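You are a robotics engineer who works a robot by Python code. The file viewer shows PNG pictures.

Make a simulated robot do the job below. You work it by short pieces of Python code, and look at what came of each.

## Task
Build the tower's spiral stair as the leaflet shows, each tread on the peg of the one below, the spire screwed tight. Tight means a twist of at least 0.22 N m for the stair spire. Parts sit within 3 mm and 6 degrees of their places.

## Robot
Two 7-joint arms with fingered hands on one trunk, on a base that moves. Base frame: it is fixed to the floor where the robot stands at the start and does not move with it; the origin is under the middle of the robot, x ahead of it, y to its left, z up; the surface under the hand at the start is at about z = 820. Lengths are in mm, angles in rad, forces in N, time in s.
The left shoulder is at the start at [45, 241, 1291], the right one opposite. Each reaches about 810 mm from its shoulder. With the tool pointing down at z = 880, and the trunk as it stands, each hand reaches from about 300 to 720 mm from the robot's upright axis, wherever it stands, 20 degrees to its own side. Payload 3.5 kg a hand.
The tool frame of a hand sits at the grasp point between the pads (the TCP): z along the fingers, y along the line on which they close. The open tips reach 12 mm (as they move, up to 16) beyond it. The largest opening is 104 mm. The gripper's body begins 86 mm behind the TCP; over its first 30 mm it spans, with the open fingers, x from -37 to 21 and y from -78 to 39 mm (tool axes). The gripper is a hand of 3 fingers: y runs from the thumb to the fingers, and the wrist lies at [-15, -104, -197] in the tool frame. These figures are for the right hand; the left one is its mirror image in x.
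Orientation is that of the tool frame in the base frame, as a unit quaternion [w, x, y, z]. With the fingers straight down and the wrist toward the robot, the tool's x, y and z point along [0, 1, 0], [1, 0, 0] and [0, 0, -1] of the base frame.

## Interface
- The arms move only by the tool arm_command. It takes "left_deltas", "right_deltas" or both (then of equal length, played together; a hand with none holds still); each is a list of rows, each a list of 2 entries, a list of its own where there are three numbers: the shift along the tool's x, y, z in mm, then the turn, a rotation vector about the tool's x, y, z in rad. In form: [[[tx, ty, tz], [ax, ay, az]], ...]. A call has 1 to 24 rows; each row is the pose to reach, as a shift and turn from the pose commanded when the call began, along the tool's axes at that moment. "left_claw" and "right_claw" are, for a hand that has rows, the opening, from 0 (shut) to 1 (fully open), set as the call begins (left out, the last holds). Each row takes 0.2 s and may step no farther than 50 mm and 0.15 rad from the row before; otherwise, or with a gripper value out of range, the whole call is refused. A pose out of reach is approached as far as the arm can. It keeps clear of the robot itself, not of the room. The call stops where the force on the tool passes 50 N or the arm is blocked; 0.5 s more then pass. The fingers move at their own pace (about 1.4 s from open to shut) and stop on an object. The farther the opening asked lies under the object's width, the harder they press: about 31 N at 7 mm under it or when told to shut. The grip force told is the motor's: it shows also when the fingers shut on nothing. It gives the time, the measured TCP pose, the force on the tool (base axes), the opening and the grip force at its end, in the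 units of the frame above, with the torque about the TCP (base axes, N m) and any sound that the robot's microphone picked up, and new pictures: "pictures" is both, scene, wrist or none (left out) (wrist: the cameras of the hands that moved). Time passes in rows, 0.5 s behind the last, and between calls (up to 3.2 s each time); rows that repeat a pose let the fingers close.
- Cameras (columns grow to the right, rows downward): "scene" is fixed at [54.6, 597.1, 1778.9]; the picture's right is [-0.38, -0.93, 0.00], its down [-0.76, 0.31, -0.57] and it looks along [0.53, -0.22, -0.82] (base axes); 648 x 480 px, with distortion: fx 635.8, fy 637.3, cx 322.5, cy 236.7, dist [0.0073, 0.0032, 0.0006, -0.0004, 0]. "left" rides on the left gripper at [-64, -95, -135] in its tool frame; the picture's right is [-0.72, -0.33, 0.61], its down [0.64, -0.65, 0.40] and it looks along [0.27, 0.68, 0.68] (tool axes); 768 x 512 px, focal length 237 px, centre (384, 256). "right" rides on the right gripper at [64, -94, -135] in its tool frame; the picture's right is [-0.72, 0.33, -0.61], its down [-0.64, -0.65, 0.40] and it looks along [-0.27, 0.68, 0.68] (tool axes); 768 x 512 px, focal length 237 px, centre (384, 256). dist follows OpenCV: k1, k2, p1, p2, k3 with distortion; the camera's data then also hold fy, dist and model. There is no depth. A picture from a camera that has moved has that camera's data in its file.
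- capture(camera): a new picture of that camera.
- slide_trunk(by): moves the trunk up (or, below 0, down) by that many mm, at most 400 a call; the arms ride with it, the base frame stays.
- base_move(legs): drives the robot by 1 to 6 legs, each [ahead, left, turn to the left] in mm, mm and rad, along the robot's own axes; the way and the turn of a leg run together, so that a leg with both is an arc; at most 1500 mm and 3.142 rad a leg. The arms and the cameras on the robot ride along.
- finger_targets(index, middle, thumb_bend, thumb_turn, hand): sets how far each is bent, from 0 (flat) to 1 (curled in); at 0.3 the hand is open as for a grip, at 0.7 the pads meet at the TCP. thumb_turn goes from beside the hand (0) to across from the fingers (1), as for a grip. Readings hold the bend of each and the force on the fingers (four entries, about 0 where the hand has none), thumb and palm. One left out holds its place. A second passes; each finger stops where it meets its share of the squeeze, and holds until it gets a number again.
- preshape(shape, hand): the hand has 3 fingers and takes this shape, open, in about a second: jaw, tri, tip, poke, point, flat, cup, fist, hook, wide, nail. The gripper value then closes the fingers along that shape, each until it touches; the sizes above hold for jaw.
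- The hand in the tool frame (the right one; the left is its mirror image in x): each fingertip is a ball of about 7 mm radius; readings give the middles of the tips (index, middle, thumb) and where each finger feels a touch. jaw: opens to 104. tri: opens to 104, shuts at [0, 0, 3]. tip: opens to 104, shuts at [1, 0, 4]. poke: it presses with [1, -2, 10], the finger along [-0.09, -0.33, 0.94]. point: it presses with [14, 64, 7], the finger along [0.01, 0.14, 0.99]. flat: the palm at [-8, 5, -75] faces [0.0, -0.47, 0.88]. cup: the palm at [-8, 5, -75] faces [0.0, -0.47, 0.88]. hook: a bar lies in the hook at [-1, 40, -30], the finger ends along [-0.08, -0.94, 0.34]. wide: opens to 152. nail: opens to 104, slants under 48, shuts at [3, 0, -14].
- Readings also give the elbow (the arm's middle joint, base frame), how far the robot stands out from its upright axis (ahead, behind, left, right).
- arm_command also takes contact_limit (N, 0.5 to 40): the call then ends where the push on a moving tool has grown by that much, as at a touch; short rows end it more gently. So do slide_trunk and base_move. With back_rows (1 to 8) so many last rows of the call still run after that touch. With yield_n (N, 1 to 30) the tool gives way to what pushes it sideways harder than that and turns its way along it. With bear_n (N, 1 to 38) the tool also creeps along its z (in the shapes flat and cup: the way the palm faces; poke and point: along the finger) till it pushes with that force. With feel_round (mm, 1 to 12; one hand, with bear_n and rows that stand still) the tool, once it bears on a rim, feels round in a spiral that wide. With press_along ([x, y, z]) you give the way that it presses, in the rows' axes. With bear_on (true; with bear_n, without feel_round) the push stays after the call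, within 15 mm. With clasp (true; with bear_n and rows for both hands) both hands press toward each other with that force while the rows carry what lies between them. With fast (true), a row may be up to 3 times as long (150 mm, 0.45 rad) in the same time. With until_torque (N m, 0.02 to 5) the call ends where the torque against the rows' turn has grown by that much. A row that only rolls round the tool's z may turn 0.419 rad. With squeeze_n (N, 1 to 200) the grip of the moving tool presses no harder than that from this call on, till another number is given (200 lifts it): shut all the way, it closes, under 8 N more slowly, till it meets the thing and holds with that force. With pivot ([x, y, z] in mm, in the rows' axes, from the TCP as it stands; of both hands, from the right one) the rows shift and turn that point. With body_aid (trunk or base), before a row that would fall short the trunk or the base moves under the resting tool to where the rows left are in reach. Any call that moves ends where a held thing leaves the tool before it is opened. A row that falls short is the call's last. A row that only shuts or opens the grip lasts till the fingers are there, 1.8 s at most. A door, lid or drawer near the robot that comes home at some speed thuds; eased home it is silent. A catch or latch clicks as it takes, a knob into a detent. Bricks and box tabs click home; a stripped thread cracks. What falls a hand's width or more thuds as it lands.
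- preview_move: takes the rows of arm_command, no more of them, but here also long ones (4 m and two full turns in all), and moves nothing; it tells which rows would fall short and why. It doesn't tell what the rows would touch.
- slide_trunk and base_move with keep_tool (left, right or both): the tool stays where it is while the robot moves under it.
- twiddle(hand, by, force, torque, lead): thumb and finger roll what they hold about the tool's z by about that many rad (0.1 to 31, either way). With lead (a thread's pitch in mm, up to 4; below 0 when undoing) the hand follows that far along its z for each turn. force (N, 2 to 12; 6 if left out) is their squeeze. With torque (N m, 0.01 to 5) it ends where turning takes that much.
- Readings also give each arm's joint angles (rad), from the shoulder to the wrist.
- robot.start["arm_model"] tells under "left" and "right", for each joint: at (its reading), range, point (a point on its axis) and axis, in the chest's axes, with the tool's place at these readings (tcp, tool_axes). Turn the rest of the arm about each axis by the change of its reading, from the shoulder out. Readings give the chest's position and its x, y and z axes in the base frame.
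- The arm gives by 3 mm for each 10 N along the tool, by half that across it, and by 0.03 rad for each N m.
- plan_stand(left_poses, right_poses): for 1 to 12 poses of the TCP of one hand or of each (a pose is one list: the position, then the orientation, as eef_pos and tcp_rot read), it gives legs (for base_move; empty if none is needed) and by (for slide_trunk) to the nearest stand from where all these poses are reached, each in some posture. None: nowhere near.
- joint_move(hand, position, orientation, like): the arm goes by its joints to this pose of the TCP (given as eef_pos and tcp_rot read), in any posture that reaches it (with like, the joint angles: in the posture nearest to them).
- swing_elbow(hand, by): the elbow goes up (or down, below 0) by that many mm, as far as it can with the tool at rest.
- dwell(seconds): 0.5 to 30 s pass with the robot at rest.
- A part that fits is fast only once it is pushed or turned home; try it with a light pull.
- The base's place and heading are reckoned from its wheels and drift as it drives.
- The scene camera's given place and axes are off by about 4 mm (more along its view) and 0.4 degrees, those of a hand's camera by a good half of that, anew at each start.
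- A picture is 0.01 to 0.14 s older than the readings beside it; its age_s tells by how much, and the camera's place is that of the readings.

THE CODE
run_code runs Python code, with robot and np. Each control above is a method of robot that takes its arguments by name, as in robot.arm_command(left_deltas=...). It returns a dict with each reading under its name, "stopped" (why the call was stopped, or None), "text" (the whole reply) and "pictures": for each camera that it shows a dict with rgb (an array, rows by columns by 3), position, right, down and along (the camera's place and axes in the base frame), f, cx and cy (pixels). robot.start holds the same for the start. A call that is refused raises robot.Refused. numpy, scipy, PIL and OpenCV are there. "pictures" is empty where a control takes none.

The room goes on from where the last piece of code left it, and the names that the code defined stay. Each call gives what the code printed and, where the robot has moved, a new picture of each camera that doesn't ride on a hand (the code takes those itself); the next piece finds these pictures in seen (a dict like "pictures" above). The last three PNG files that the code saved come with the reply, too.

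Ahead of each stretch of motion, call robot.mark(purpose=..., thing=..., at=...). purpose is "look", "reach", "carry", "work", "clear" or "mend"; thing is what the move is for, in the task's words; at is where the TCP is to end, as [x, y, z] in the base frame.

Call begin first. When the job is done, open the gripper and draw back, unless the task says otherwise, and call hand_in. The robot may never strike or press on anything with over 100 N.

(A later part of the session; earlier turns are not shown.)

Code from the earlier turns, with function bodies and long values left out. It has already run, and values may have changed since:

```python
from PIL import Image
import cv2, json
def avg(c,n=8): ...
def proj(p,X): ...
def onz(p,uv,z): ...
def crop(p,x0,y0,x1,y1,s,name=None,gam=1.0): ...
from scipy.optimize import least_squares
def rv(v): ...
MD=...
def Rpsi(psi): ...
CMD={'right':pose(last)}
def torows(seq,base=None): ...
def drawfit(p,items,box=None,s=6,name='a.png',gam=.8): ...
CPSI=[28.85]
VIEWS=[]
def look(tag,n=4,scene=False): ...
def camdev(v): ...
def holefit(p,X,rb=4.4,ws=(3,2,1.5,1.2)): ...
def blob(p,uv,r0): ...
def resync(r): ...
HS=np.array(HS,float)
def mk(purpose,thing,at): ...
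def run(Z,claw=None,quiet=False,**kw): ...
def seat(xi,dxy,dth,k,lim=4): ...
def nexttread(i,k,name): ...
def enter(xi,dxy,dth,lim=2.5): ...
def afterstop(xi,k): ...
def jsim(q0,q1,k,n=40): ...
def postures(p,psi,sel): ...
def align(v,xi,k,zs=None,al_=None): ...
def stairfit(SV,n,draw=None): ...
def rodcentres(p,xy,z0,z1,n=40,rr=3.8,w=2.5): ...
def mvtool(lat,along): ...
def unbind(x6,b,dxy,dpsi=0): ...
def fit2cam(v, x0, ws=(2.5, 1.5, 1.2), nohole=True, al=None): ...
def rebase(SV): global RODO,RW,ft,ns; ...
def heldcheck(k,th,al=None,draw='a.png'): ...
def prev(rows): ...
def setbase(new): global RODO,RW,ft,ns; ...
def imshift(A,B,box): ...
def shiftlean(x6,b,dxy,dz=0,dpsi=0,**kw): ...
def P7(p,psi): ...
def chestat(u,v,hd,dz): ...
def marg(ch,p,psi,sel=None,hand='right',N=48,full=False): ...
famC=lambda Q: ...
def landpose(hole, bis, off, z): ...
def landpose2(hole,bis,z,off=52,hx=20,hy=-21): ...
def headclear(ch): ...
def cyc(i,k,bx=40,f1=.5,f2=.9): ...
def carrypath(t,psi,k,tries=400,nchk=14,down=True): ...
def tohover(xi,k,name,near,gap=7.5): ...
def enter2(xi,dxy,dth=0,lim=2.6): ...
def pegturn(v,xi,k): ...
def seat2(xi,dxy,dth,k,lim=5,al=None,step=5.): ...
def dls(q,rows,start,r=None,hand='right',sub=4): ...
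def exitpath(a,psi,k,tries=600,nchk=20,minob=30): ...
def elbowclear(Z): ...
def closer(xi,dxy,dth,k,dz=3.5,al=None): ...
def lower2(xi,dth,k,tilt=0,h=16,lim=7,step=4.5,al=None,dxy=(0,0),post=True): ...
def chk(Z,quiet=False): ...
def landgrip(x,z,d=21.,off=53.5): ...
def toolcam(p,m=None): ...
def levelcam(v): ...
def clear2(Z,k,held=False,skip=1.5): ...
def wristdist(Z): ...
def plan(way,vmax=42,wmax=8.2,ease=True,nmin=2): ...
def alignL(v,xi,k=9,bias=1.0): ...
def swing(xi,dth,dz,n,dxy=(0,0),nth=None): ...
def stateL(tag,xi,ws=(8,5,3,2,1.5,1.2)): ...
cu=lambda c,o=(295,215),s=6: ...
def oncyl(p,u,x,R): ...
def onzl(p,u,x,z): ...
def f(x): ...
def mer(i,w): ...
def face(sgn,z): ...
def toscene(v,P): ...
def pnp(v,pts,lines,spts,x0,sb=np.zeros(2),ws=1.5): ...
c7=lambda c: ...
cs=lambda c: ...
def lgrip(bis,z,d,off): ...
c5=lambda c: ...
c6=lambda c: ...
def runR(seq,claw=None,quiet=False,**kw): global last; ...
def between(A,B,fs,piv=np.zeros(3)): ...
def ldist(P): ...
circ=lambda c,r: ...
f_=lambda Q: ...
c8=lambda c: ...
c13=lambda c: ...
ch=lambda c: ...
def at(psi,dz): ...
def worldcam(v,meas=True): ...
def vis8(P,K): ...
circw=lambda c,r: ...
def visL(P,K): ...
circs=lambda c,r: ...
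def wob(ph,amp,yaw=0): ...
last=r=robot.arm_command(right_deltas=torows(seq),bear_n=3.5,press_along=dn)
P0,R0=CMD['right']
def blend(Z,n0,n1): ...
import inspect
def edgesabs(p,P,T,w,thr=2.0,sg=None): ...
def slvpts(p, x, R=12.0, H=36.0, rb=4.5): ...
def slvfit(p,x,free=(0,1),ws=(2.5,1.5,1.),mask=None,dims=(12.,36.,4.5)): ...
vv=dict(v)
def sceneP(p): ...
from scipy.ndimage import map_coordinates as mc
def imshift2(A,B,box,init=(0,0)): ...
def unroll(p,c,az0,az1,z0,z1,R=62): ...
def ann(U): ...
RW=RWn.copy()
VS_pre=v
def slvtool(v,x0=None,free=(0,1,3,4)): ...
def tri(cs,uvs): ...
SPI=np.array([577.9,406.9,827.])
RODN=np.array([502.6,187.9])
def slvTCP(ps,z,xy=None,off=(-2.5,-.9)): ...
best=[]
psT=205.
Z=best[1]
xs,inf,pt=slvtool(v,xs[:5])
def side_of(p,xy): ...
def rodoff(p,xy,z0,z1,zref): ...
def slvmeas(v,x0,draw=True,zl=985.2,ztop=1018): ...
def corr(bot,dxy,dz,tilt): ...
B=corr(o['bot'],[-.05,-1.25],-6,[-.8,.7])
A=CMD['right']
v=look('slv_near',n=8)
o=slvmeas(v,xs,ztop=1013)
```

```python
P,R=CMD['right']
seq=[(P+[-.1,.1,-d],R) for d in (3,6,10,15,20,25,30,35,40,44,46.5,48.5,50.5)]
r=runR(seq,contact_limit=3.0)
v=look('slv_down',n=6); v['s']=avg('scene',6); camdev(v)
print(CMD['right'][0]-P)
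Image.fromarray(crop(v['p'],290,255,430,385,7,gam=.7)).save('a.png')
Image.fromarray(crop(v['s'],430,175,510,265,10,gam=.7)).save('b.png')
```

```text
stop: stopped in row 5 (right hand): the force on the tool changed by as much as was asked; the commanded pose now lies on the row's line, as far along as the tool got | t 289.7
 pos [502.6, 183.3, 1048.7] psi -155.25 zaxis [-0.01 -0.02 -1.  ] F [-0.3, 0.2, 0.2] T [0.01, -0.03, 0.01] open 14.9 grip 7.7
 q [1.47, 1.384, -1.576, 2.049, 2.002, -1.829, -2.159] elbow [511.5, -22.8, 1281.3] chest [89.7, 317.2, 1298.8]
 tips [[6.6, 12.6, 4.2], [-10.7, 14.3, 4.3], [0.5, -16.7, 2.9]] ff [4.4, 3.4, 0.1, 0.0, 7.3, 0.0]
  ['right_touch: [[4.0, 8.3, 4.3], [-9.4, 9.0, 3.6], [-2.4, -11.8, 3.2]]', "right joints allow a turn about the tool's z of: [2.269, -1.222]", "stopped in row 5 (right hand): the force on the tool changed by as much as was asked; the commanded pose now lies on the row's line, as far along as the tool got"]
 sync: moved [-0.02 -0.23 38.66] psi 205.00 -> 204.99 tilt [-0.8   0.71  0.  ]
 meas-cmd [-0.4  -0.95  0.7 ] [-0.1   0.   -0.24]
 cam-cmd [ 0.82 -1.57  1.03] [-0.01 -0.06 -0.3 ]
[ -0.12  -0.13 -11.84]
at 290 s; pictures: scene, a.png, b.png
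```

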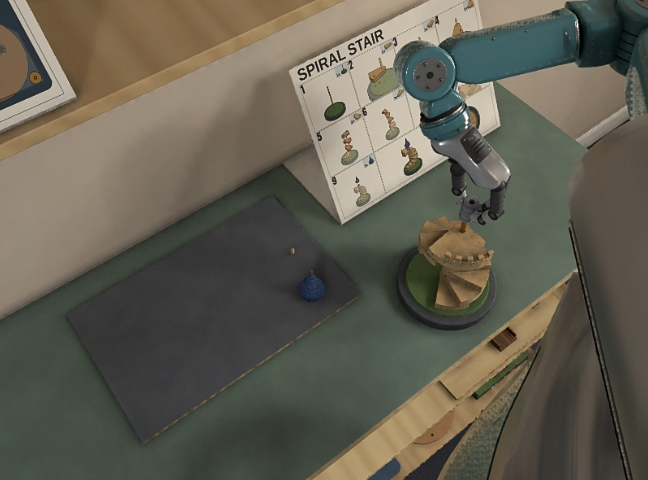

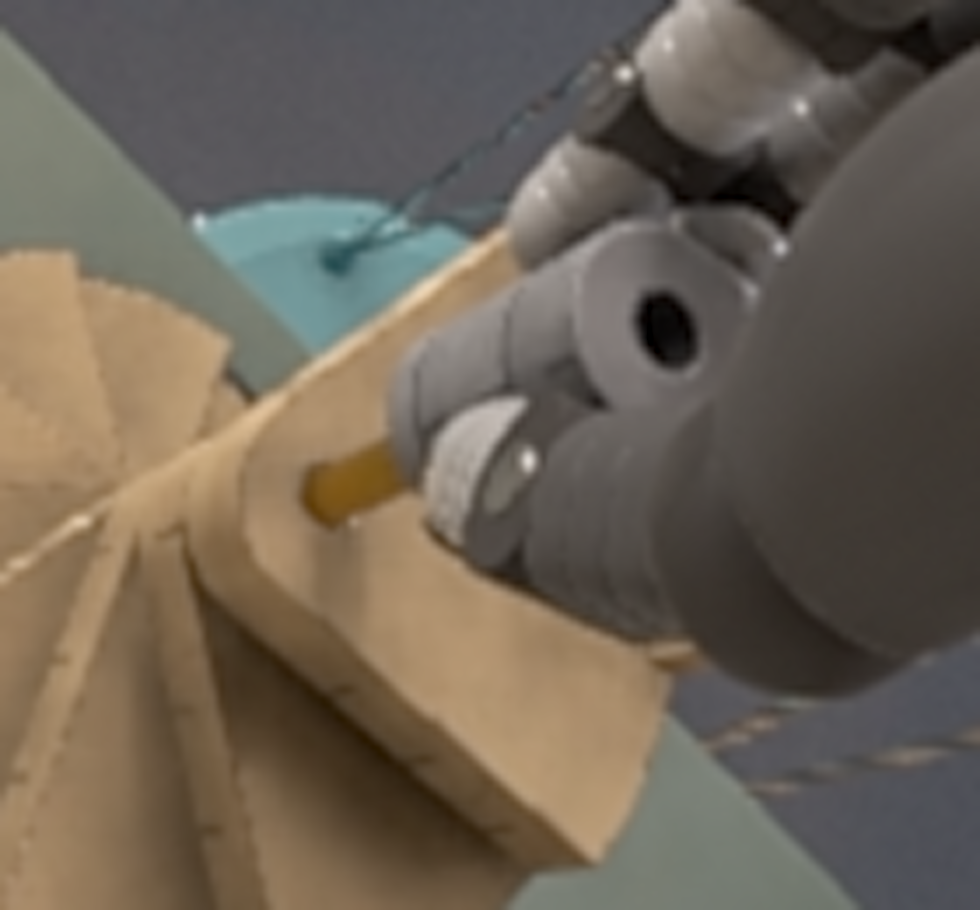

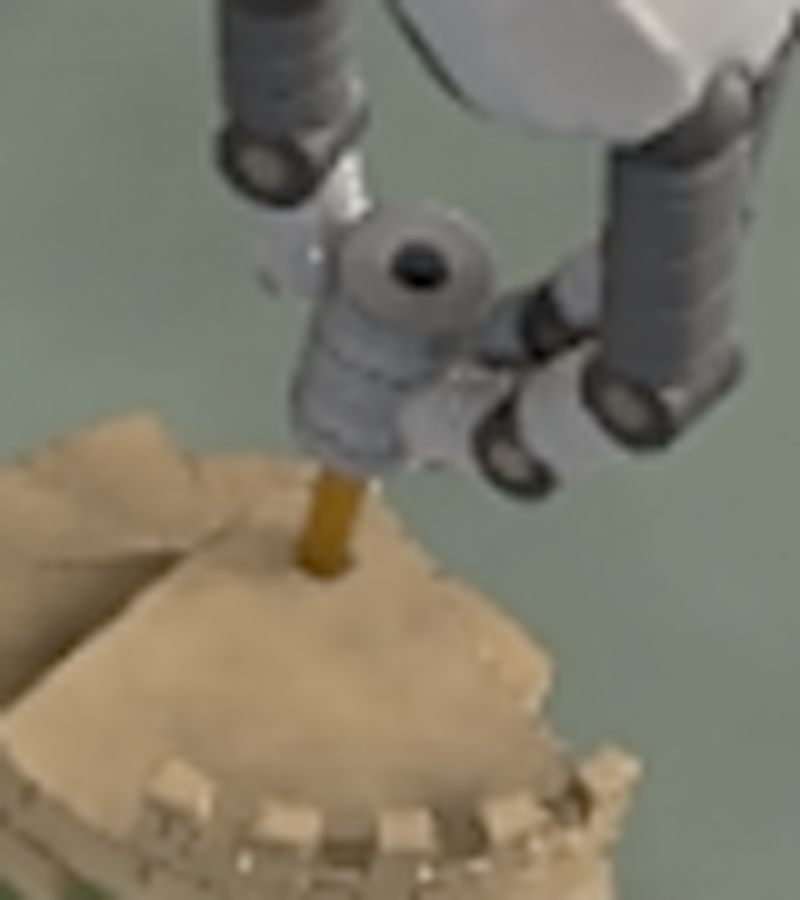

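```python
x1,inf,pt=slvtool(v,xs[:5]); print('in hand now',x1[:5],'before',slvtool(VIEWS[-2],xs[:5])[0][:5])
print('img shift top',imshift2(VIEWS[-2]['p'],v['p'],(376,293,394,311)),'bottom',imshift2(VIEWS[-2]['p'],v['p'],(347,303,364,314)))
o=slvmeas(v,xs,draw=False,ztop=1003)
```

```text
in hand now [-0.44 -3.4   9.5  -0.23  2.31] before [-0.73 -3.11  9.5  -0.5   0.83]
img shift top [ 0.38 -0.18  0.98  0.01] bottom [ 0.08 -0.01  1.04 -5.68]
hand: top [ 502.08  187.62 1057.46] tilt [ 0.43 -1.2 ] bottom [ 502.84  187.89 1021.17] med 0.15
  rod side dir [-0.17 -0.99  0.  ] off -0.77 [ 0.01 -0.54] r 3.76 | bottom side off -0.03 | hole [502.83 188.25 985.2 ] 4.519991450640297 0.09202196596201405
scene: side dir [0.67 0.74 0.  ] rod off -0.39 [0.04 0.89] | top side off -1.98 (blob -2.05) bottom side off -0.71 tilt [ 1.31 -1.54] top [  -1.08   -1.69 1055.96]
at 290 s; pictures: none, as the robot has not moved
```

```python
P,R=CMD['right']
seq=[(P+[.45,.55,-1.5],R)]+[(P+[.55,.7,-d],R) for d in (4,8,13,18,23,28,32,35,37,39)]
r=runR(seq,contact_limit=4.0)
v=look('slv_down2',n=6); v['s']=avg('scene',6); camdev(v)
print(CMD['right'][0]-P, CMD['right'][0])
print('img shift top',imshift2(VIEWS[-2]['p'],v['p'],(376,293,394,311)))
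Image.fromarray(crop(v['p'],290,255,430,385,7,gam=.7)).save('a.png')
Image.fromarray(crop(v['s'],430,175,510,265,10,gam=.7)).save('b.png')
```

```text
stop: None | t 292.3
 pos [502.6, 184.4, 1011.8] psi -155.25 zaxis [-0.01 -0.02 -1.  ] F [0.1, -0.3, 3.4] T [0.0, 0.02, -0.03] open 14.9 grip 6.8
 q [1.389, 1.356, -1.611, 2.009, 1.929, -1.747, -2.206] elbow [516.9, -15.3, 1272.6] chest [89.6, 317.1, 1298.9]
 tips [[6.6, 12.6, 4.2], [-10.7, 14.3, 4.3], [0.5, -16.7, 2.9]] ff [4.9, 3.3, 0.0, 0.1, 7.3, 0.0]
  ['right_touch: [[4.4, 7.9, 4.1], [-10.0, 9.3, 4.6], [-2.1, -11.7, 3.0]]', "right joints allow a turn about the tool's z of: [2.269, -1.396]"]
 meas-cmd [-0.95 -0.55  2.8 ] [-0.1   0.   -0.24]
 cam-cmd [ 1.28 -0.02  1.95] [ 0.02 -0.21 -0.18]
[  0.55   0.7  -39.  ] [ 503.55  184.95 1009.  ]
img shift top [0.19 4.69 0.91 9.29]
at 292 s; pictures: scene, a.png, b.png
```

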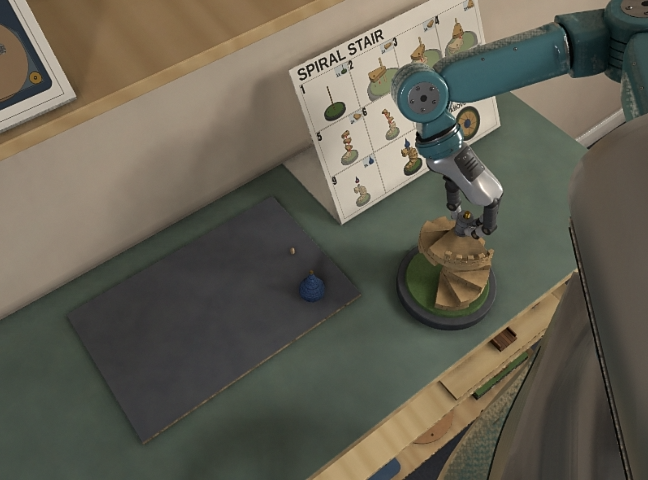

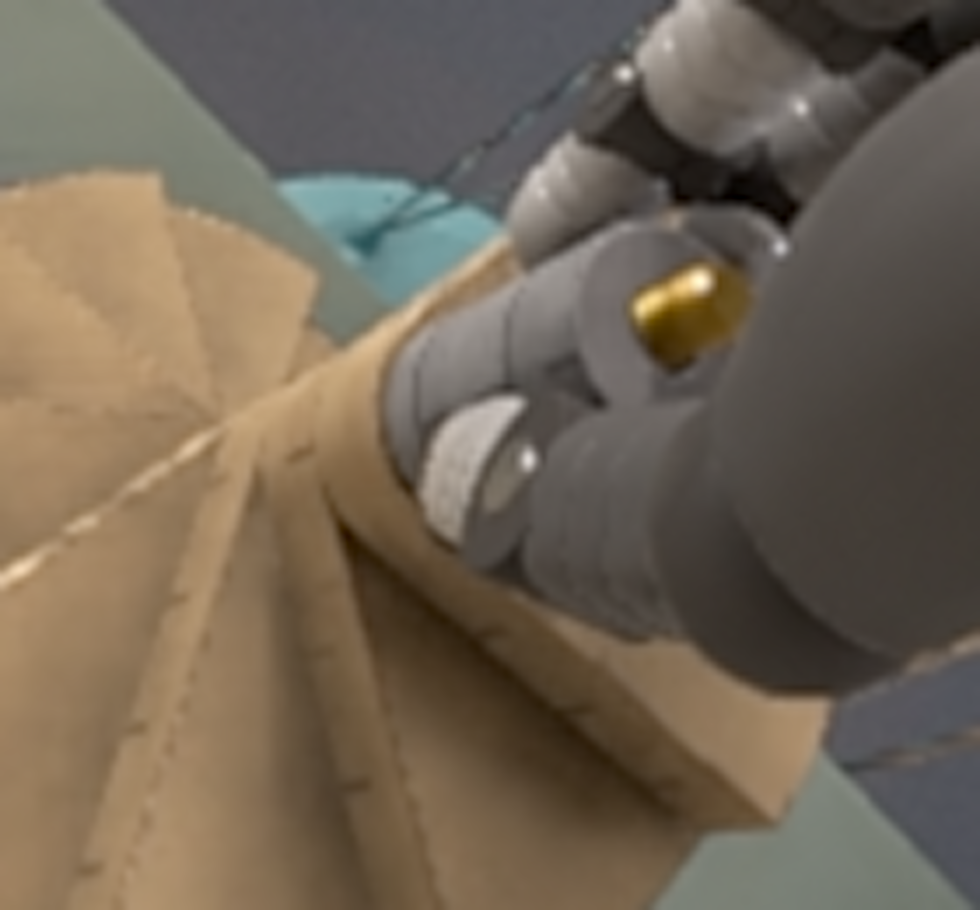

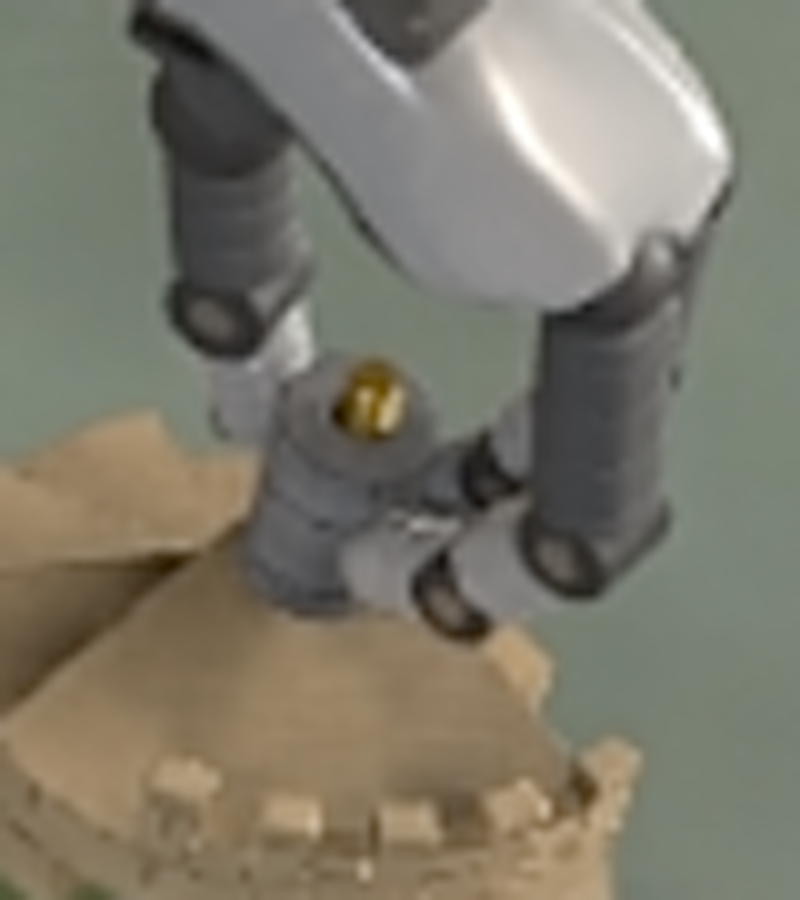

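```python
VS_seat=v
c=[]
for i,w in enumerate(VIEWS):
    try:
        p=w['p']; d=np.r_[SPI[:2],840]-p['position']; 
        if d@p['along']<=0: continue
        u=proj(p,np.r_[SPI[:2],840])[0]
        if 30<u[0]<740 and 30<u[1]<490: c.append((np.linalg.norm(d),np.degrees(np.arccos(-d[2]/np.linalg.norm(d))),i,w['tag'],u))
    except Exception as e: pass
c.sort(key=lambda q:q[0])
for q in c[:14]: print(np.round(q[0]),np.round(q[1]),q[2:])
def enh(p,u,h,s):
    x0,y0=int(u[0]-h),int(u[1]-h); x0=max(0,x0);y0=max(0,y0)
    im=p['rgb'][y0:y0+2*h,x0:x0+2*h].astype(np.float32); im=cv2.resize(im,(s,s),interpolation=cv2.INTER_CUBIC)
    lo,hi=np.percentile(im,[.5,97]); return np.clip((im-lo)/(hi-lo),0,1)**.8*255
ims=[enh(VIEWS[q[2]]['p'],q[4],int(max(22,9500/q[0])),450) for q in c[:9]]
Image.fromarray(np.vstack([np.hstack(ims[i:i+3]) for i in (0,3,6)]).astype(np.uint8)).save('a.png')
Image.fromarray(crop(avg('scene',10),340,130,430,215,14,gam=1.2)).save('b.png')
```

```text
169.0 29.0 (92, 'slv_pre', array([309.96, 290.47]))
169.0 29.0 (93, 'slv_grip', array([309.95, 290.38]))
213.0 23.0 (91, 'slv_app', array([288.87, 312.  ]))
218.0 51.0 (31, 'grip', array([450.44, 456.09]))
246.0 56.0 (65, 'grip', array([462.09, 339.78]))
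270.0 49.0 (64, 'app0', array([429.54, 343.85]))
274.0 37.0 (30, 'app3', array([378.65, 440.99]))
299.0 25.0 (16, 'app5', array([180.14, 251.02]))
309.0 64.0 (10, 'grip', array([526.16, 427.6 ]))
317.0 51.0 (29, 'seat3', array([140.39,  81.  ]))
328.0 58.0 (9, 'app1', array([486.88, 424.86]))
329.0 49.0 (28, 'low3', array([141.09, 100.26]))
358.0 55.0 (38, 'seat4', array([288.19, 121.99]))
365.0 43.0 (70, 'seat8', array([404.33, 486.01]))
at 292 s; pictures: a.png, b.png
```

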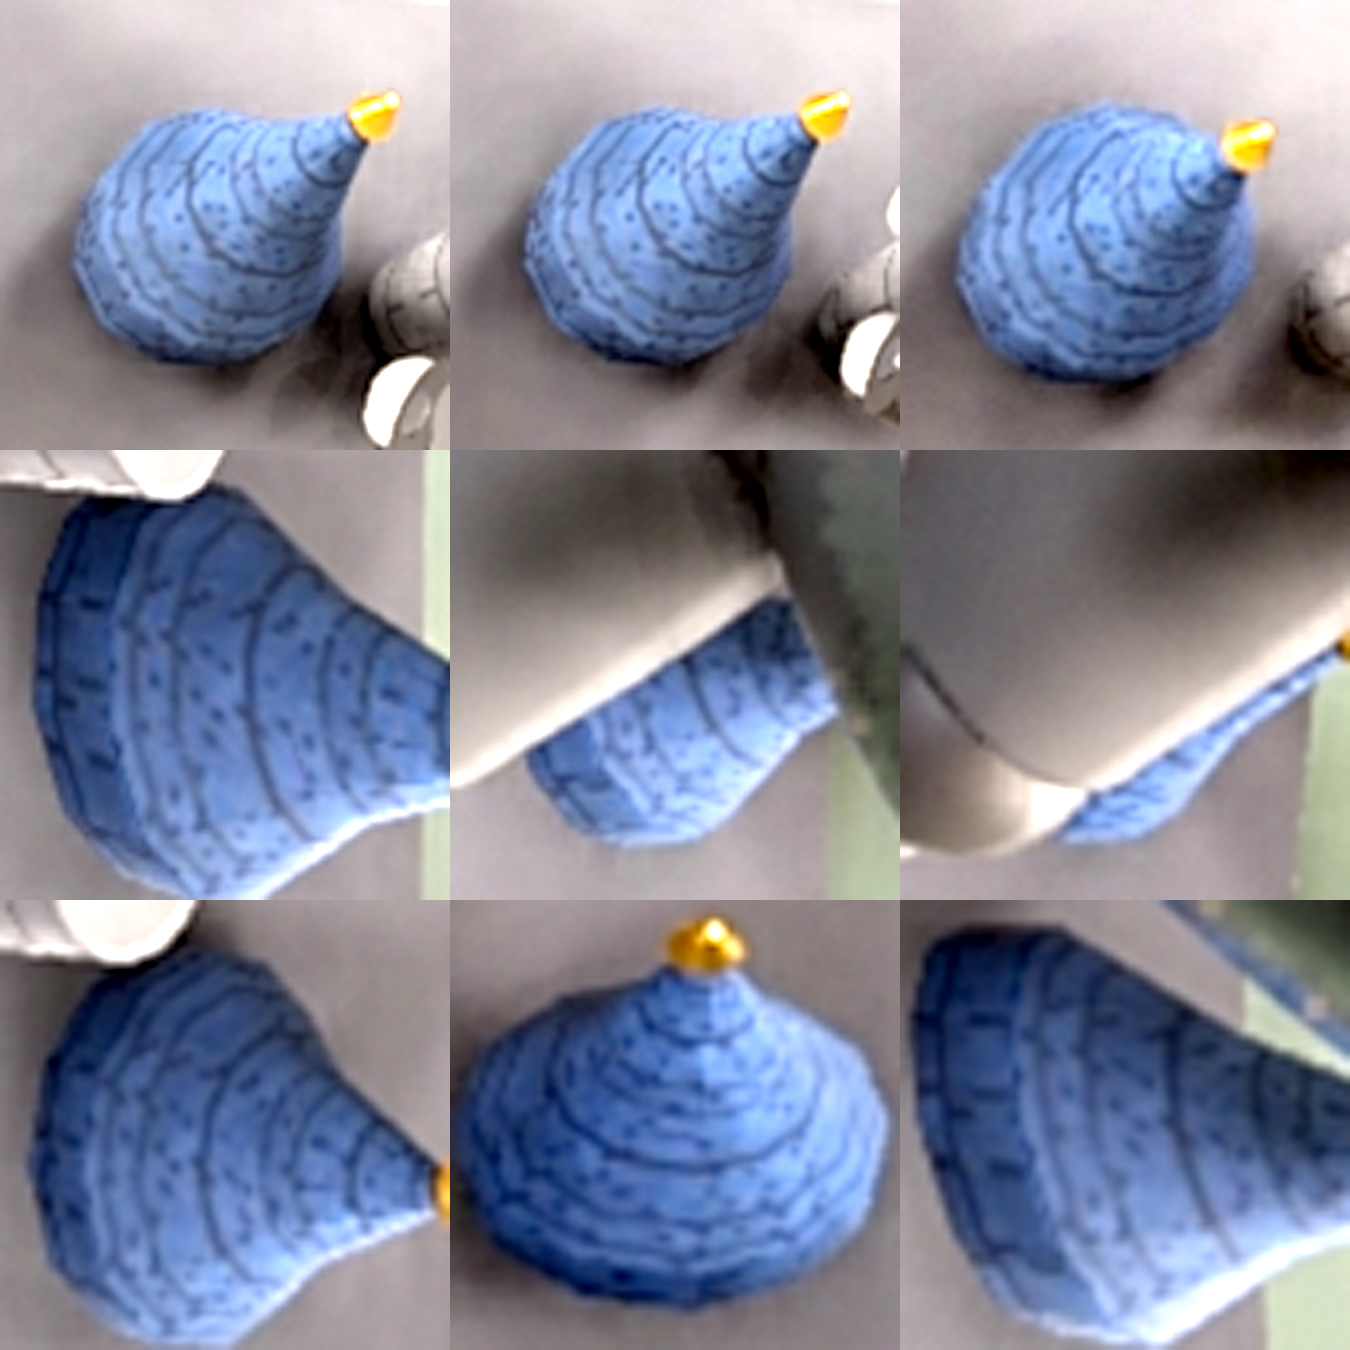

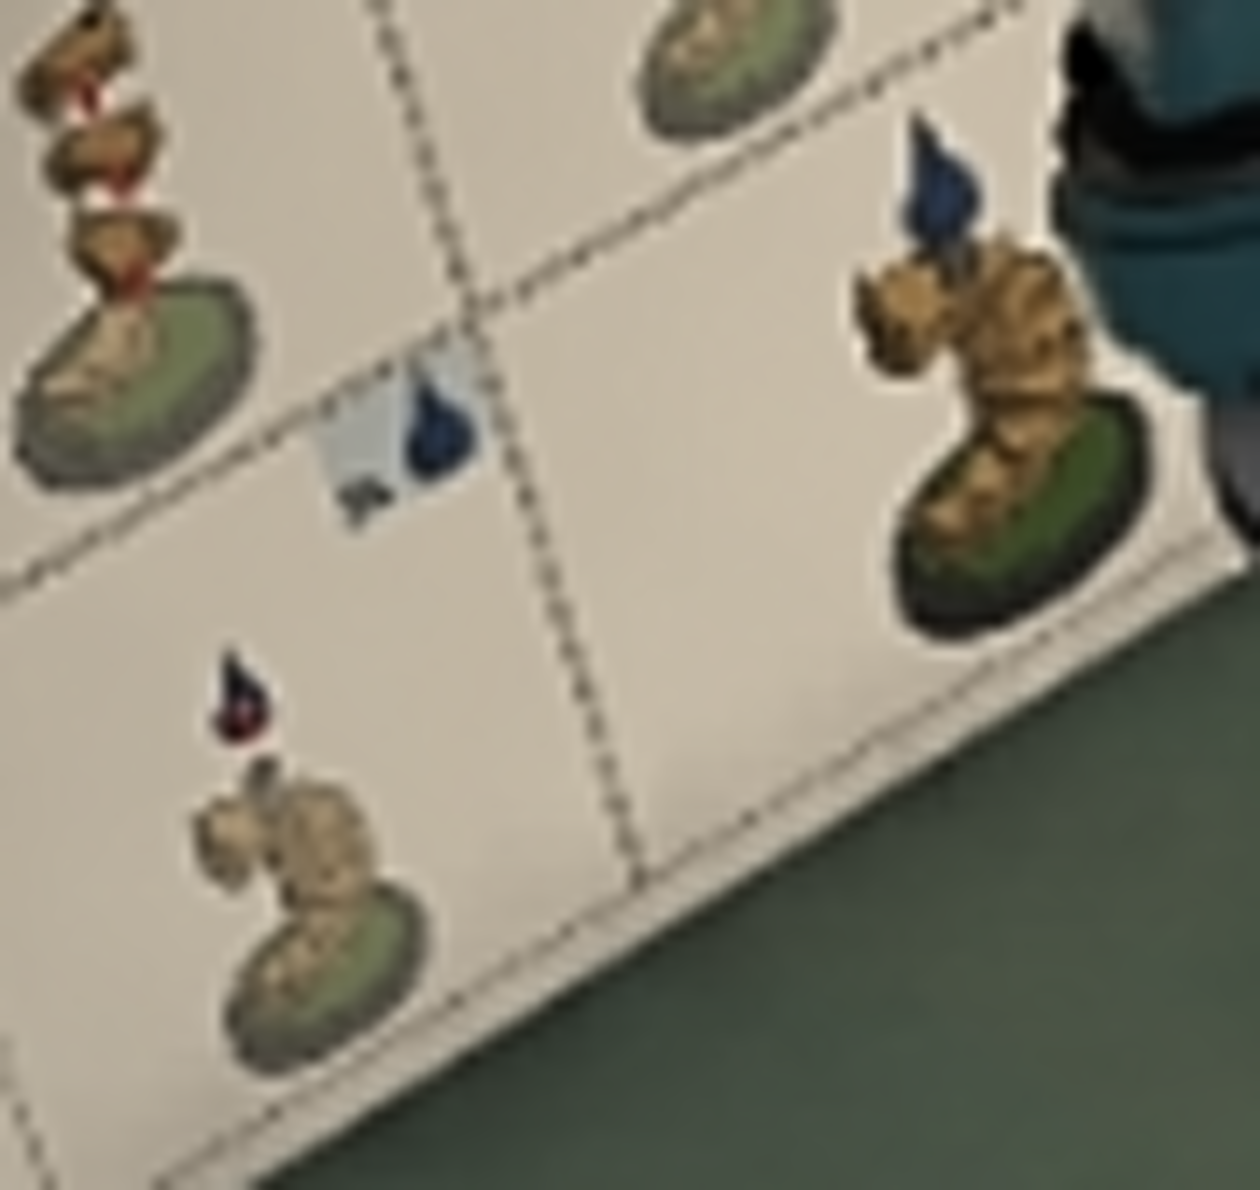

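```python
def wc(i):
    w=VIEWS[i]
    try: return worldcam(w)[0]
    except Exception: return w['p']
def rect(p,c,z,half=32,s=14):
    g=np.arange(-half,half,1/s); X,Y=np.meshgrid(g,-g); P=np.stack([c[0]+X,c[1]+Y,0*X+z],-1); uv=proj(p,P.reshape(-1,3)).reshape(*X.shape,2)
    im=np.stack([mc(p['rgb'][...,k].astype(np.float32),[uv[...,1],uv[...,0]],order=3) for k in range(3)],-1)
    lo,hi=np.percentile(im,[.5,97]); return (np.clip((im-lo)/(hi-lo),0,1)**.8*255).astype(np.uint8)
ims=[rect(wc(i),SPI,827,half=36,s=7) for i in (92,91,31,30,16,10)]
for im in ims: cv2.circle(im,(252,252),int(21.5*7),(255,255,0),1)
Image.fromarray(np.vstack([np.hstack(ims[:3]),np.hstack(ims[3:])])).save('a.png')
```

```text
at 292 s; pictures: a.png
```

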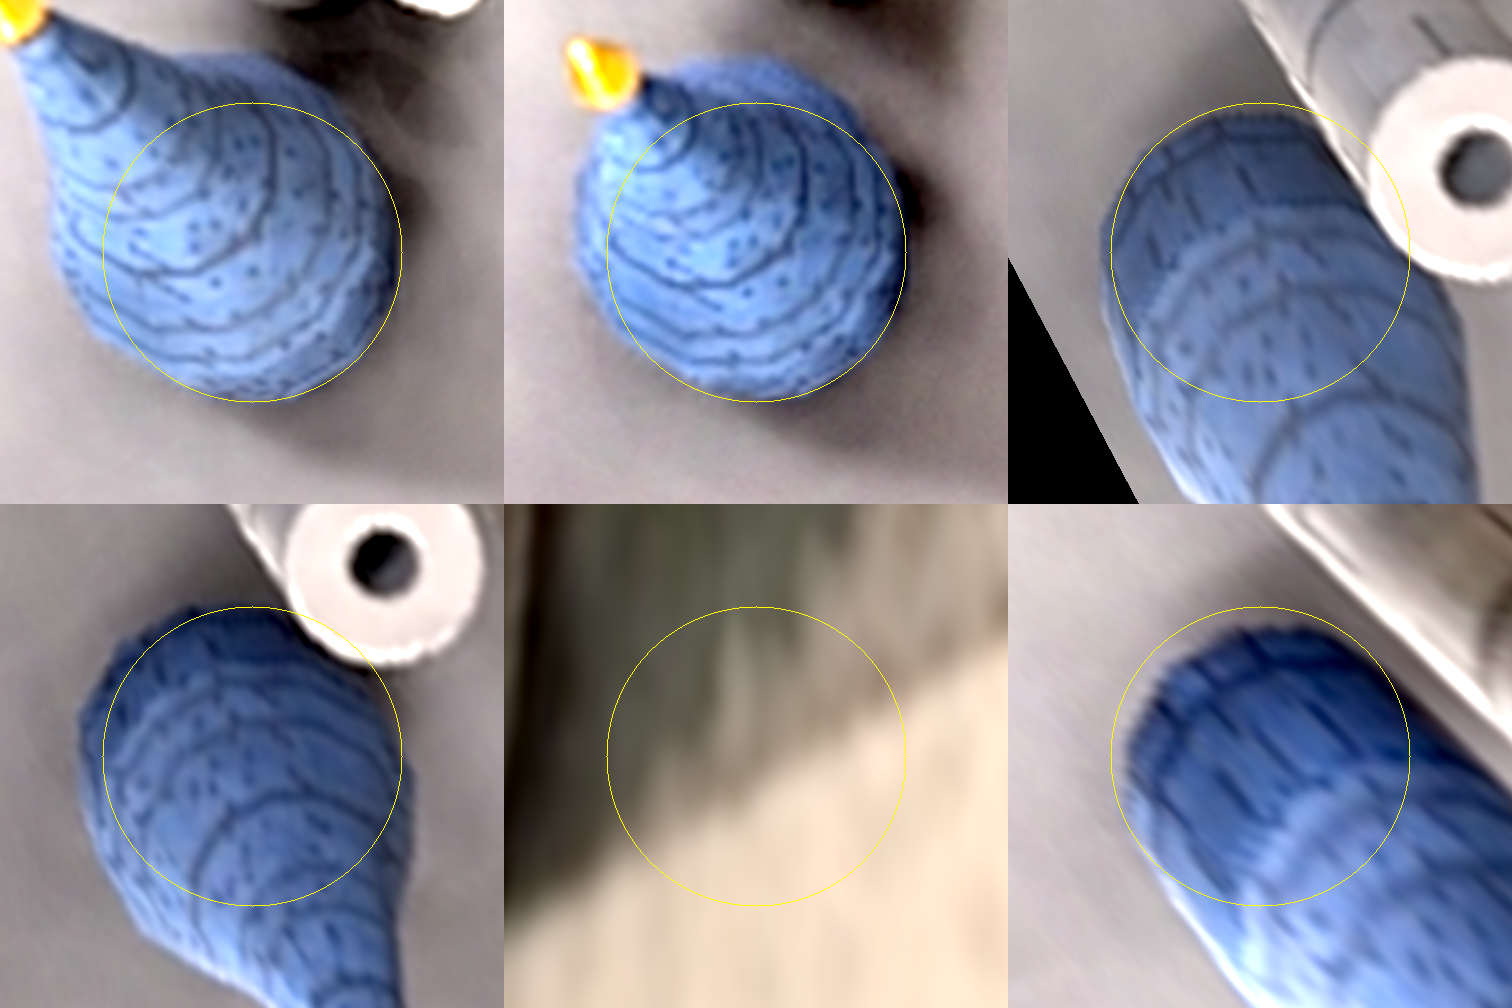

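```python
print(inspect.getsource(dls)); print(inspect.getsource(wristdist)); print(MD['right']['lim'])
for ps in (150,165,180,195): print(ps,wristdist([np.r_[SPI[:2],839,ps]]).round())
P0=np.r_[RODN,1036.]
for name,pss in (('up',np.arange(205,296,7.5)),('down',np.arange(205,69,-7.5))):
    Z=np.array([np.r_[P0,ps] for ps in pss]); o_=dls(last['right_joint angles'],Z,np.r_[CMD['right'][0],CPSI[0]]); lo,hi=MD['right']['lim'].T
    D,Zf=clear2(Z,10,False,skip=0)
    for z,q in zip(Z,o_): print(name,z[3],'q',q[:7].round(2),'marg %.2f'%np.minimum(q[:7]-lo,hi-q[:7]).min(),'elbow',q[7:10].round(),'wd',wristdist([z]).round())
    print('shelf',D['shelf'].min(),'leaf',D['leaf'].min())
    print(robot.preview_move(right_deltas=torows([(z[:3],Rpsi(z[3])) for z in Z]))['text'][:500])
```

```text
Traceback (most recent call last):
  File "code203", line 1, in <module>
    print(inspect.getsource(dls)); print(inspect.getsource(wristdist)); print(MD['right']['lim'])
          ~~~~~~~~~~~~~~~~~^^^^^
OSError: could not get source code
at 292 s; pictures: none, as the robot has not moved
```

```python
print(MD['right']['lim'])
for ps in (150,165,180,195): print(ps,wristdist([np.r_[SPI[:2],839,ps]]).round())
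P0=np.r_[RODN,1036.]
for name,pss in (('up',np.arange(205,296,7.5)),('down',np.arange(205,69,-7.5))):
    Z=np.array([np.r_[P0,ps] for ps in pss]); o_=dls(last['right_joint angles'],Z,np.r_[CMD['right'][0],CPSI[0]]); lo,hi=MD['right']['lim'].T
    D,Zf=clear2(Z,10,False,skip=0)
    for z,q in zip(Z,o_): print(name,z[3],'q',q[:7].round(2),'marg %.2f'%np.minimum(q[:7]-lo,hi-q[:7]).min(),'elbow',q[7:10].round(),'wd',wristdist([z]).round())
    print('shelf',D['shelf'].min(),'leaf',D['leaf'].min())
    print(robot.preview_move(right_deltas=torows([(z[:3],Rpsi(z[3])) for z in Z]))['text'][:500])
```

```text
[[-1.15  2.97]
 [-0.4   2.57]
 [-2.57  2.57]
 [ 0.03  2.51]
 [-2.86  2.86]
 [-2.01  2.01]
 [-3.    3.  ]]
150 [536.]
165 [553.]
180 [565.]
195 [573.]
up 205.0 q [ 1.44  1.38 -1.57  2.05  1.97 -1.79 -2.17] marg 0.22 elbow [ 514.  -19. 1280.] wd [349.]
up 212.5 q [ 1.44  1.35 -1.58  2.07  1.93 -1.84 -2.24] marg 0.17 elbow [ 518.  -12. 1279.] wd [344.]
up 220.0 q [ 1.44  1.32 -1.58  2.09  1.9  -1.88 -2.31] marg 0.13 elbow [ 522.   -5. 1278.] wd [339.]
up 227.5 q [ 1.45  1.3  -1.59  2.12  1.85 -1.92 -2.38] marg 0.09 elbow [ 525.    1. 1277.] wd [332.]
up 235.0 q [ 1.45  1.28 -1.59  2.16  1.81 -1.95 -2.46] marg 0.06 elbow [ 528.    6. 1276.] wd [324.]
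up 242.5 q [ 1.45  1.26 -1.6   2.19  1.76 -1.98 -2.53] marg 0.02 elbow [ 530.   11. 1275.] wd [315.]
up 250.0 q [ 1.45  1.25 -1.61  2.23  1.71 -2.01 -2.61] marg 0.00 elbow [ 532.   14. 1274.] wd [305.]
up 257.5 q [ 1.48  1.24 -1.64  2.27  1.65 -2.01 -2.69] marg 0.00 elbow [ 534.   18. 1276.] wd [295.]
up 265.0 q [ 1.52  1.23 -1.7   2.32  1.6  -2.01 -2.78] marg 0.00 elbow [ 535.   20. 1280.] wd [283.]
up 272.5 q [ 1.57  1.22 -1.77  2.37  1.54 -2.01 -2.86] marg 0.00 elbow [ 536.   22. 1284.] wd [271.]
up 280.0 q [ 1.62  1.22 -1.83  2.42  1.48 -2.01 -2.95] marg 0.00 elbow [ 537.   22. 1288.] wd [259.]
up 287.5 q [ 1.67  1.22 -1.89  2.47  1.41 -2.01 -3.  ] marg 0.00 elbow [ 536.   21. 1292.] wd [246.]
up 295.0 q [ 1.73  1.23 -1.98  2.51  1.33 -2.01 -3.  ] marg 0.00 elbow [ 535.   19. 1298.] wd [232.]
shelf 64.32056034582335 leaf 238.53477180955463
right hand would fall short: row 13 (row 13: joint 3, 4, 7 at its end (1 is at the shoulder); short by 1.0 mm and 0.087 rad; another posture of the arm reaches the last pose; with body_aid the robot looks for a place from which the rows are in reach)
right fingertips at the last pose, as now bent (base frame): [[514.0, 179.0, 1032.0], [499.0, 171.0, 1032.0], [495.0, 203.0, 1033.0]]
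down 205.0 q [ 1.44  1.38 -1.57  2.05  1.97 -1.79 -2.17] marg 0.22 elbow [ 514.  -19. 1280.] wd [349.]
down 197.5 q [ 1.43  1.41 -1.57  2.04  2.   -1.74 -2.1 ] marg 0.27 elbow [ 508.  -27. 1282.] wd [352.]
down 190.0 q [ 1.43  1.44 -1.57  2.03  2.03 -1.69 -2.03] marg 0.32 elbow [ 502.  -35. 1284.] wd [354.]
down 182.5 q [ 1.43  1.48 -1.57  2.02  2.06 -1.63 -1.96] marg 0.37 elbow [ 496.  -44. 1286.] wd [355.]
down 175.0 q [ 1.42  1.52 -1.57  2.03  2.09 -1.57 -1.89] marg 0.43 elbow [ 488.  -53. 1288.] wd [354.]
down 167.5 q [ 1.42  1.56 -1.58  2.03  2.11 -1.51 -1.82] marg 0.48 elbow [ 480.  -62. 1291.] wd [353.]
down 160.0 q [ 1.41  1.6  -1.58  2.05  2.12 -1.44 -1.75] marg 0.47 elbow [ 471.  -71. 1293.] wd [350.]
down 152.5 q [ 1.41  1.65 -1.58  2.06  2.13 -1.37 -1.67] marg 0.45 elbow [ 461.  -80. 1296.] wd [346.]
down 145.0 q [ 1.41  1.69 -1.59  2.09  2.14 -1.3  -1.59] marg 0.43 elbow [ 451.  -89. 1299.] wd [341.]
down 137.5 q [ 1.4   1.74 -1.6   2.11  2.14 -1.22 -1.51] marg 0.40 elbow [ 440.  -97. 1302.] wd [334.]
down 130.0 q [ 1.4   1.79 -1.61  2.15  2.13 -1.14 -1.42] marg 0.37 elbow [ 428. -105. 1305.] wd [327.]
down 122.5 q [ 1.39  1.83 -1.61  2.18  2.11 -1.06 -1.33] marg 0.33 elbow [ 417. -113. 1309.] wd [318.]
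down 115.0 q [ 1.38  1.88 -1.62  2.22  2.08 -0.98 -1.22] marg 0.29 elbow [ 405. -119. 1312.] wd [309.]
down 107.5 q [ 1.37  1.92 -1.62  2.26  2.04 -0.9  -1.11] marg 0.25 elbow [ 393. -125. 1316.] wd [298.]
down 100.0 q [ 1.35  1.97 -1.63  2.31  1.98 -0.81 -0.97] marg 0.21 elbow [ 382. -129. 1321.] wd [287.]
down 92.5 q [ 1.32  2.   -1.62  2.35  1.91 -0.73 -0.82] marg 0.16 elbow [ 373. -133. 1327.] wd [275.]
down 85.0 q [ 1.29  2.04 -1.62  2.4   1.8  -0.65 -0.63] marg 0.11 elbow [ 364. -135. 1333.] wd [263.]
down 77.5 q [ 1.26  2.07 -1.61  2.45  1.64 -0.58 -0.4 ] marg 0.06 elbow [ 358. -137. 1340.] wd [250.]
down 70.0 q [ 1.24  2.09 -1.62  2.5   1.44 -0.54 -0.12] marg 0.01 elbow [ 352. -138. 1343.] wd [237.]
shelf 60.261935948646155 leaf 239.10268096774854
every row is in reach
right fingertips at the last pose, as now bent (base frame): [[501.0, 202.0, 1032.0], [518.0, 197.0, 1032.0], [497.0, 172.0, 1033.0]]
at 292 s; pictures: scene
```

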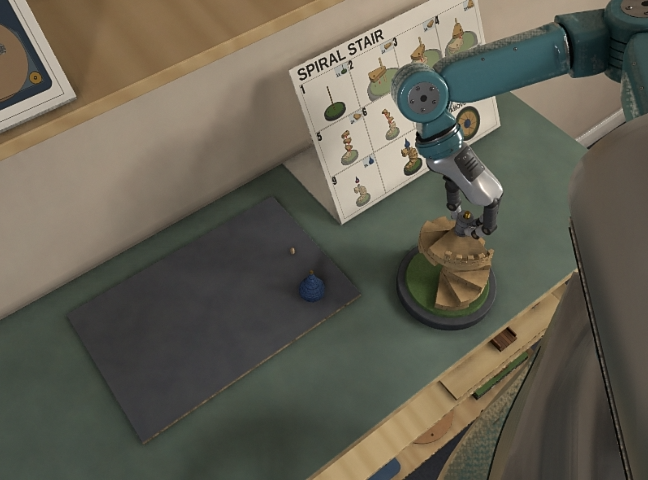

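```python
def spts(p,x,N=12,finial=True):
    # x: bottom centre(3), tilt x,y (deg), phase(deg), R, h, H(apex)
    M=rv([np.radians(x[3]),np.radians(x[4]),0]); c=np.array(x[:3]); ph,R,h=x[5:8]
    a=np.radians(ph+np.arange(N+1)*360/N); V=R*np.stack([np.cos(a),np.sin(a),0*a],-1); P=[];T=[];K=[];F=[]
    for i in range(N):
        t=V[i+1]-V[i]; t/=np.linalg.norm(t)
        for f in (.17,.39,.61,.83):
            for k,z in ((0,0),(1,h)):
                P.append(V[i]+f*(V[i+1]-V[i])+[0,0,z]); T.append(t); K.append(k)
    P=np.array(P)@M.T+c; T=np.array(T)@M.T; Nn=np.cross(T,M[:,2]); d=p['position']-P; d/=np.linalg.norm(d,axis=1)[:,None]
    fr=(Nn*d).sum(1); K=np.array(K); up=d@M[:,2]
    return P,T,K,fr,up
def bluef(p): 
    im=p['rgb'].astype(np.float32); q=dict(p); b=np.clip(im[...,2]-im[...,0],-8,60); q['rgb']=np.stack([b*1.5,0*b,im.mean(2)*.35],-1); return q
def spfit(p,x,free=(0,1,5),ws=(2.5,1.5,1.),mask=None,inner=False):
    x=np.array(x,float); free=list(free); pb=bluef(p)
    for w in ws:
        P,T,K,fr,up=spts(p,x); d=p['position']-x[:3]; d[2]=0; d/=np.linalg.norm(d); ca=((P-x[:3])@d)/x[6]
        vis=((K==0)&(fr>.03))|((K==1)&(fr<-.03)&(ca>-.62))
        e,n,ok,b=edgesabs(pb,P,T,w); ok&=vis
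        if inner:
            e2,n2,ok2,b2=edgesabs(p,P,T,min(w,1.2)); m=(K==1)&(fr>.3); e[m]=e2[m]; ok[m]=ok2[m]; vis|=m
        if mask is not None: ok&=mask(P,K)
        def f(q):
            y=x.copy(); y[free]=q; return np.einsum('ij,ij->i',proj(p,spts(p,y)[0])-e,n)[ok]
        s_=least_squares(f,x[free],loss='cauchy',f_scale=.2); x[free]=s_.x
    return x,dict(med=np.median(np.abs(s_.fun)),n=ok.sum(),e=e[ok],uv=proj(p,spts(p,x)[0])[vis],cost=s_.cost)
ims=[]
for p,nm in ((worldcam(VS_pre)[0],'pre'),(worldcam(vv)[0],'app'),(wc(31),'31')):
    for ph in (-4,11):
        x,inf=spfit(p,[*SPI,0,0,ph,21.7,12],(0,1,5,6,7),inner=(nm=='31')); print(nm,x,round(inf['med'],3),inf['n'],round(inf['cost'],2))
        if ph==-4: ims.append(cv2.resize(drawfit(p,[(inf['uv'],(0,255,0)),(inf['e'],(255,0,0))],s=9,name=None,gam=.6),(700,700)))
Image.fromarray(np.hstack(ims[:2])).save('a.png'); Image.fromarray(ims[2]).save('b.png')
```

```text
pre [577.43 407.13 827.     0.     0.   -13.36  22.17  13.4 ] 0.119 34 0.52
pre [577.36 407.15 827.     0.     0.    15.26  22.14  12.97] 0.1 25 0.29
app [578.5  407.44 827.     0.     0.   -13.65  21.92  14.5 ] 0.096 31 0.36
app [578.56 407.35 827.     0.     0.    15.08  21.8   14.94] 0.081 24 0.2
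31 [578.31 406.68 827.     0.     0.     5.76  21.28  11.48] 0.312 18 0.56
31 [576.94 405.81 827.     0.     0.    10.28  21.62  11.7 ] 0.256 32 0.84
at 292 s; pictures: a.png, b.png
```

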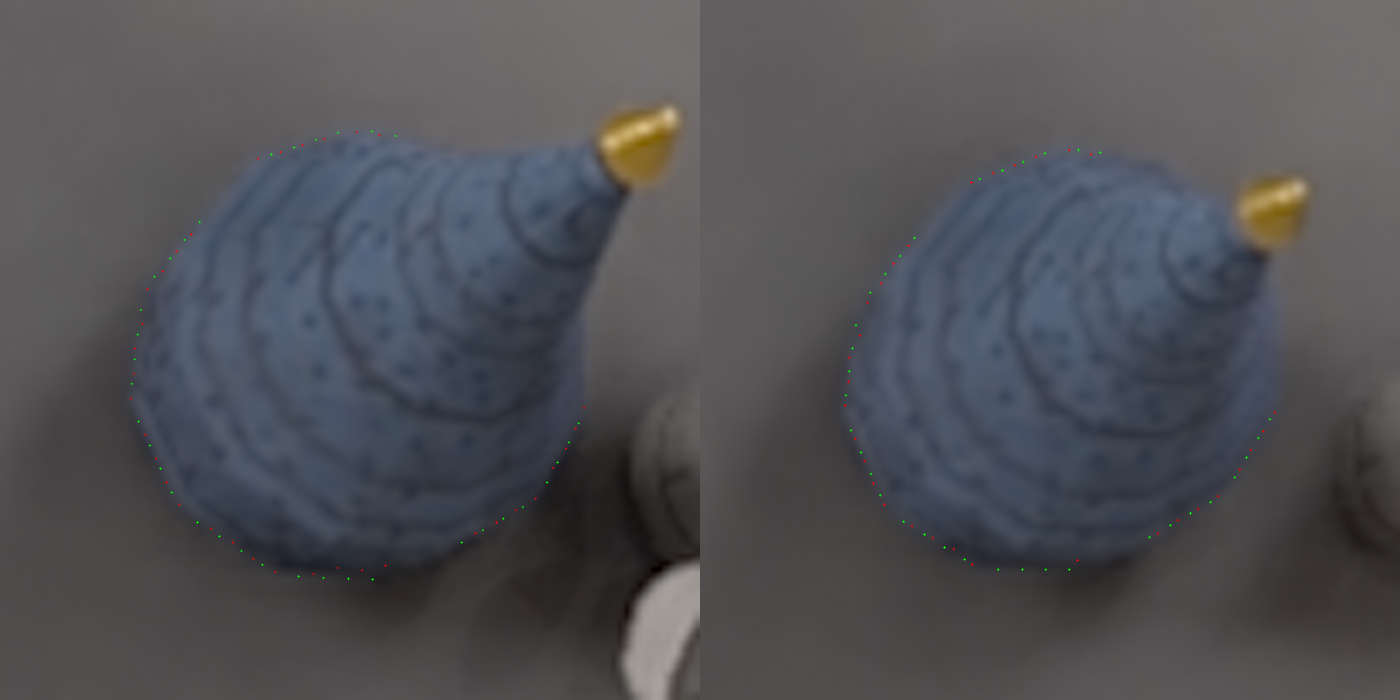

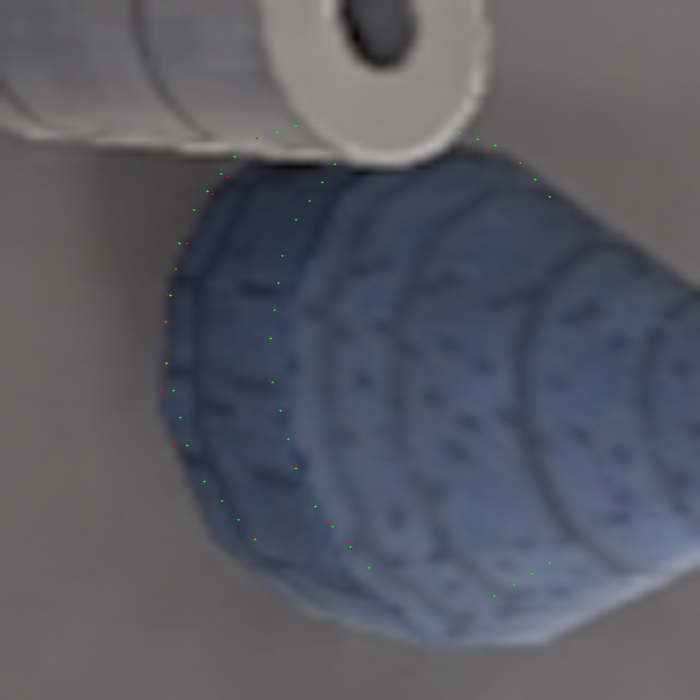

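```python
SPI=np.array([577.5,407.1,827.]); psP=166.
mk('clear','sleeve',CMD['right'][0]+[0,0,35])
P,R=CMD['right']
r=runR([(P+[0,0,1.5],R)],claw=0.40)
g=CMD['right'][0]; gP=np.r_[SPI[:2],842]-Rpsi(psP)@[-2.3,0,0]
Z=plan([(g+[0,2,26],205),(g+[-2,32,46],202),(np.array([528,310,1020.]),188),(gP+[-12,-36,90],psP+5),(gP+[-1,-3,40],psP),(gP,psP)])
print(Z.round(1)); elbowclear(Z)
seq=blend(Z,1,5); print(robot.preview_move(right_deltas=torows(seq))['text'])
D,Zf=clear2(np.vstack([np.r_[g,205],Z]),10,False,skip=1); print({n_:q.min().round(1) for n_,q in D.items()}); print(D['rod'][:10].round(),D['stair'][:14].round(),D['spire'][-12:].round()); print(HS)
v=look('slv_rel',n=4)
Image.fromarray(crop(v['p'],290,255,430,385,7,gam=.7)).save('a.png')
```

```text
stop: None | t 292.9
 pos [503.5, 184.9, 1010.8] psi -155.25 zaxis [-0.01 -0.02 -1.  ] F [0.0, -0.1, 0.3] T [0.01, -0.03, -0.01] open 18.3 grip 0.1
 q [1.389, 1.354, -1.609, 2.009, 1.93, -1.747, -2.204] elbow [516.4, -14.9, 1275.1] chest [89.7, 317.1, 1298.8]
 tips [[6.1, 14.8, 3.4], [-10.9, 14.7, 4.0], [0.3, -19.6, 3.1]] ff [0.5, 0.3, 0.1, 0.0, 0.3, 0.1]
  ['right_touch: [[3.4, 9.0, 3.9], -, [-2.0, -12.0, 2.7]]', "right joints allow a turn about the tool's z of: [2.269, -1.396]"]
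 meas-cmd [-0.05 -0.05  0.3 ] [-0.1   0.   -0.24]
[[ 503.6  186.3 1032.2  205. ]
 [ 501.6  214.3 1056.3  202.3]
 [ 507.1  252.5 1049.6  197.5]
 [ 518.6  287.1 1034.3  192.3]
 [ 531.8  317.8 1013.3  186.2]
 [ 546.   339.5  983.6  179.6]
 [ 558.9  357.5  950.8  173.7]
 [ 568.7  378.9  919.1  169.2]
 [ 575.6  400.7  887.2  166.1]
 [ 576.8  404.5  855.8  166. ]
 [ 576.9  404.9  842.   166. ]]
 rod tip to upper arm 142, forearm 135; least joint margin [1.49 0.96 0.99 0.47 0.8  0.2  0.82] elbow end [ 531.  198. 1170.] max u 571
every row is in reach
right fingertips at the last pose, as now bent (base frame): [[561.0, 403.0, 838.0], [564.0, 420.0, 838.0], [596.0, 400.0, 839.0]]
{'rod': np.float64(24.2), 'stair': np.float64(17.0), 'spire': np.float64(-15.1), 'shelf': np.float64(32.9), 'leaf': np.float64(72.3)}
[27. 24. 25. 29. 31. 37. 45. 54. 64. 75.] [17. 25. 33. 41. 39. 36. 34. 29. 27. 28. 33. 41. 50. 58.] [ 50.  39.  29.  20.  13.  10.  10.  10.  -0.  -7. -11. -15.]
[[   6.   40.    3.    9.]
 [ -11.   40.    3.    9.]
 [   0.  -40.    3.    9.]
 [   6.   55.  -20.   11.]
 [ -11.   55.  -20.   11.]
 [   0.  -48.  -20.   13.]
 [   5.   55.  -48.   14.]
 [ -15.   55.  -48.   14.]
 [   0.  -28.  -58.   24.]
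 [   2.   25.  -75.   20.]
 [ -18.   25.  -75.   20.]
 [   0.  -10. -100.   22.]
 [ -18.  -10. -100.   22.]
 [ -10.  -50. -125.   38.]
 [ -15.  -70. -155.   48.]
 [ -15. -104. -197.   62.]
 [  64.  -94. -135.   24.]
 [  40.  -92. -150.   20.]]
at 293 s; pictures: scene, a.png
```

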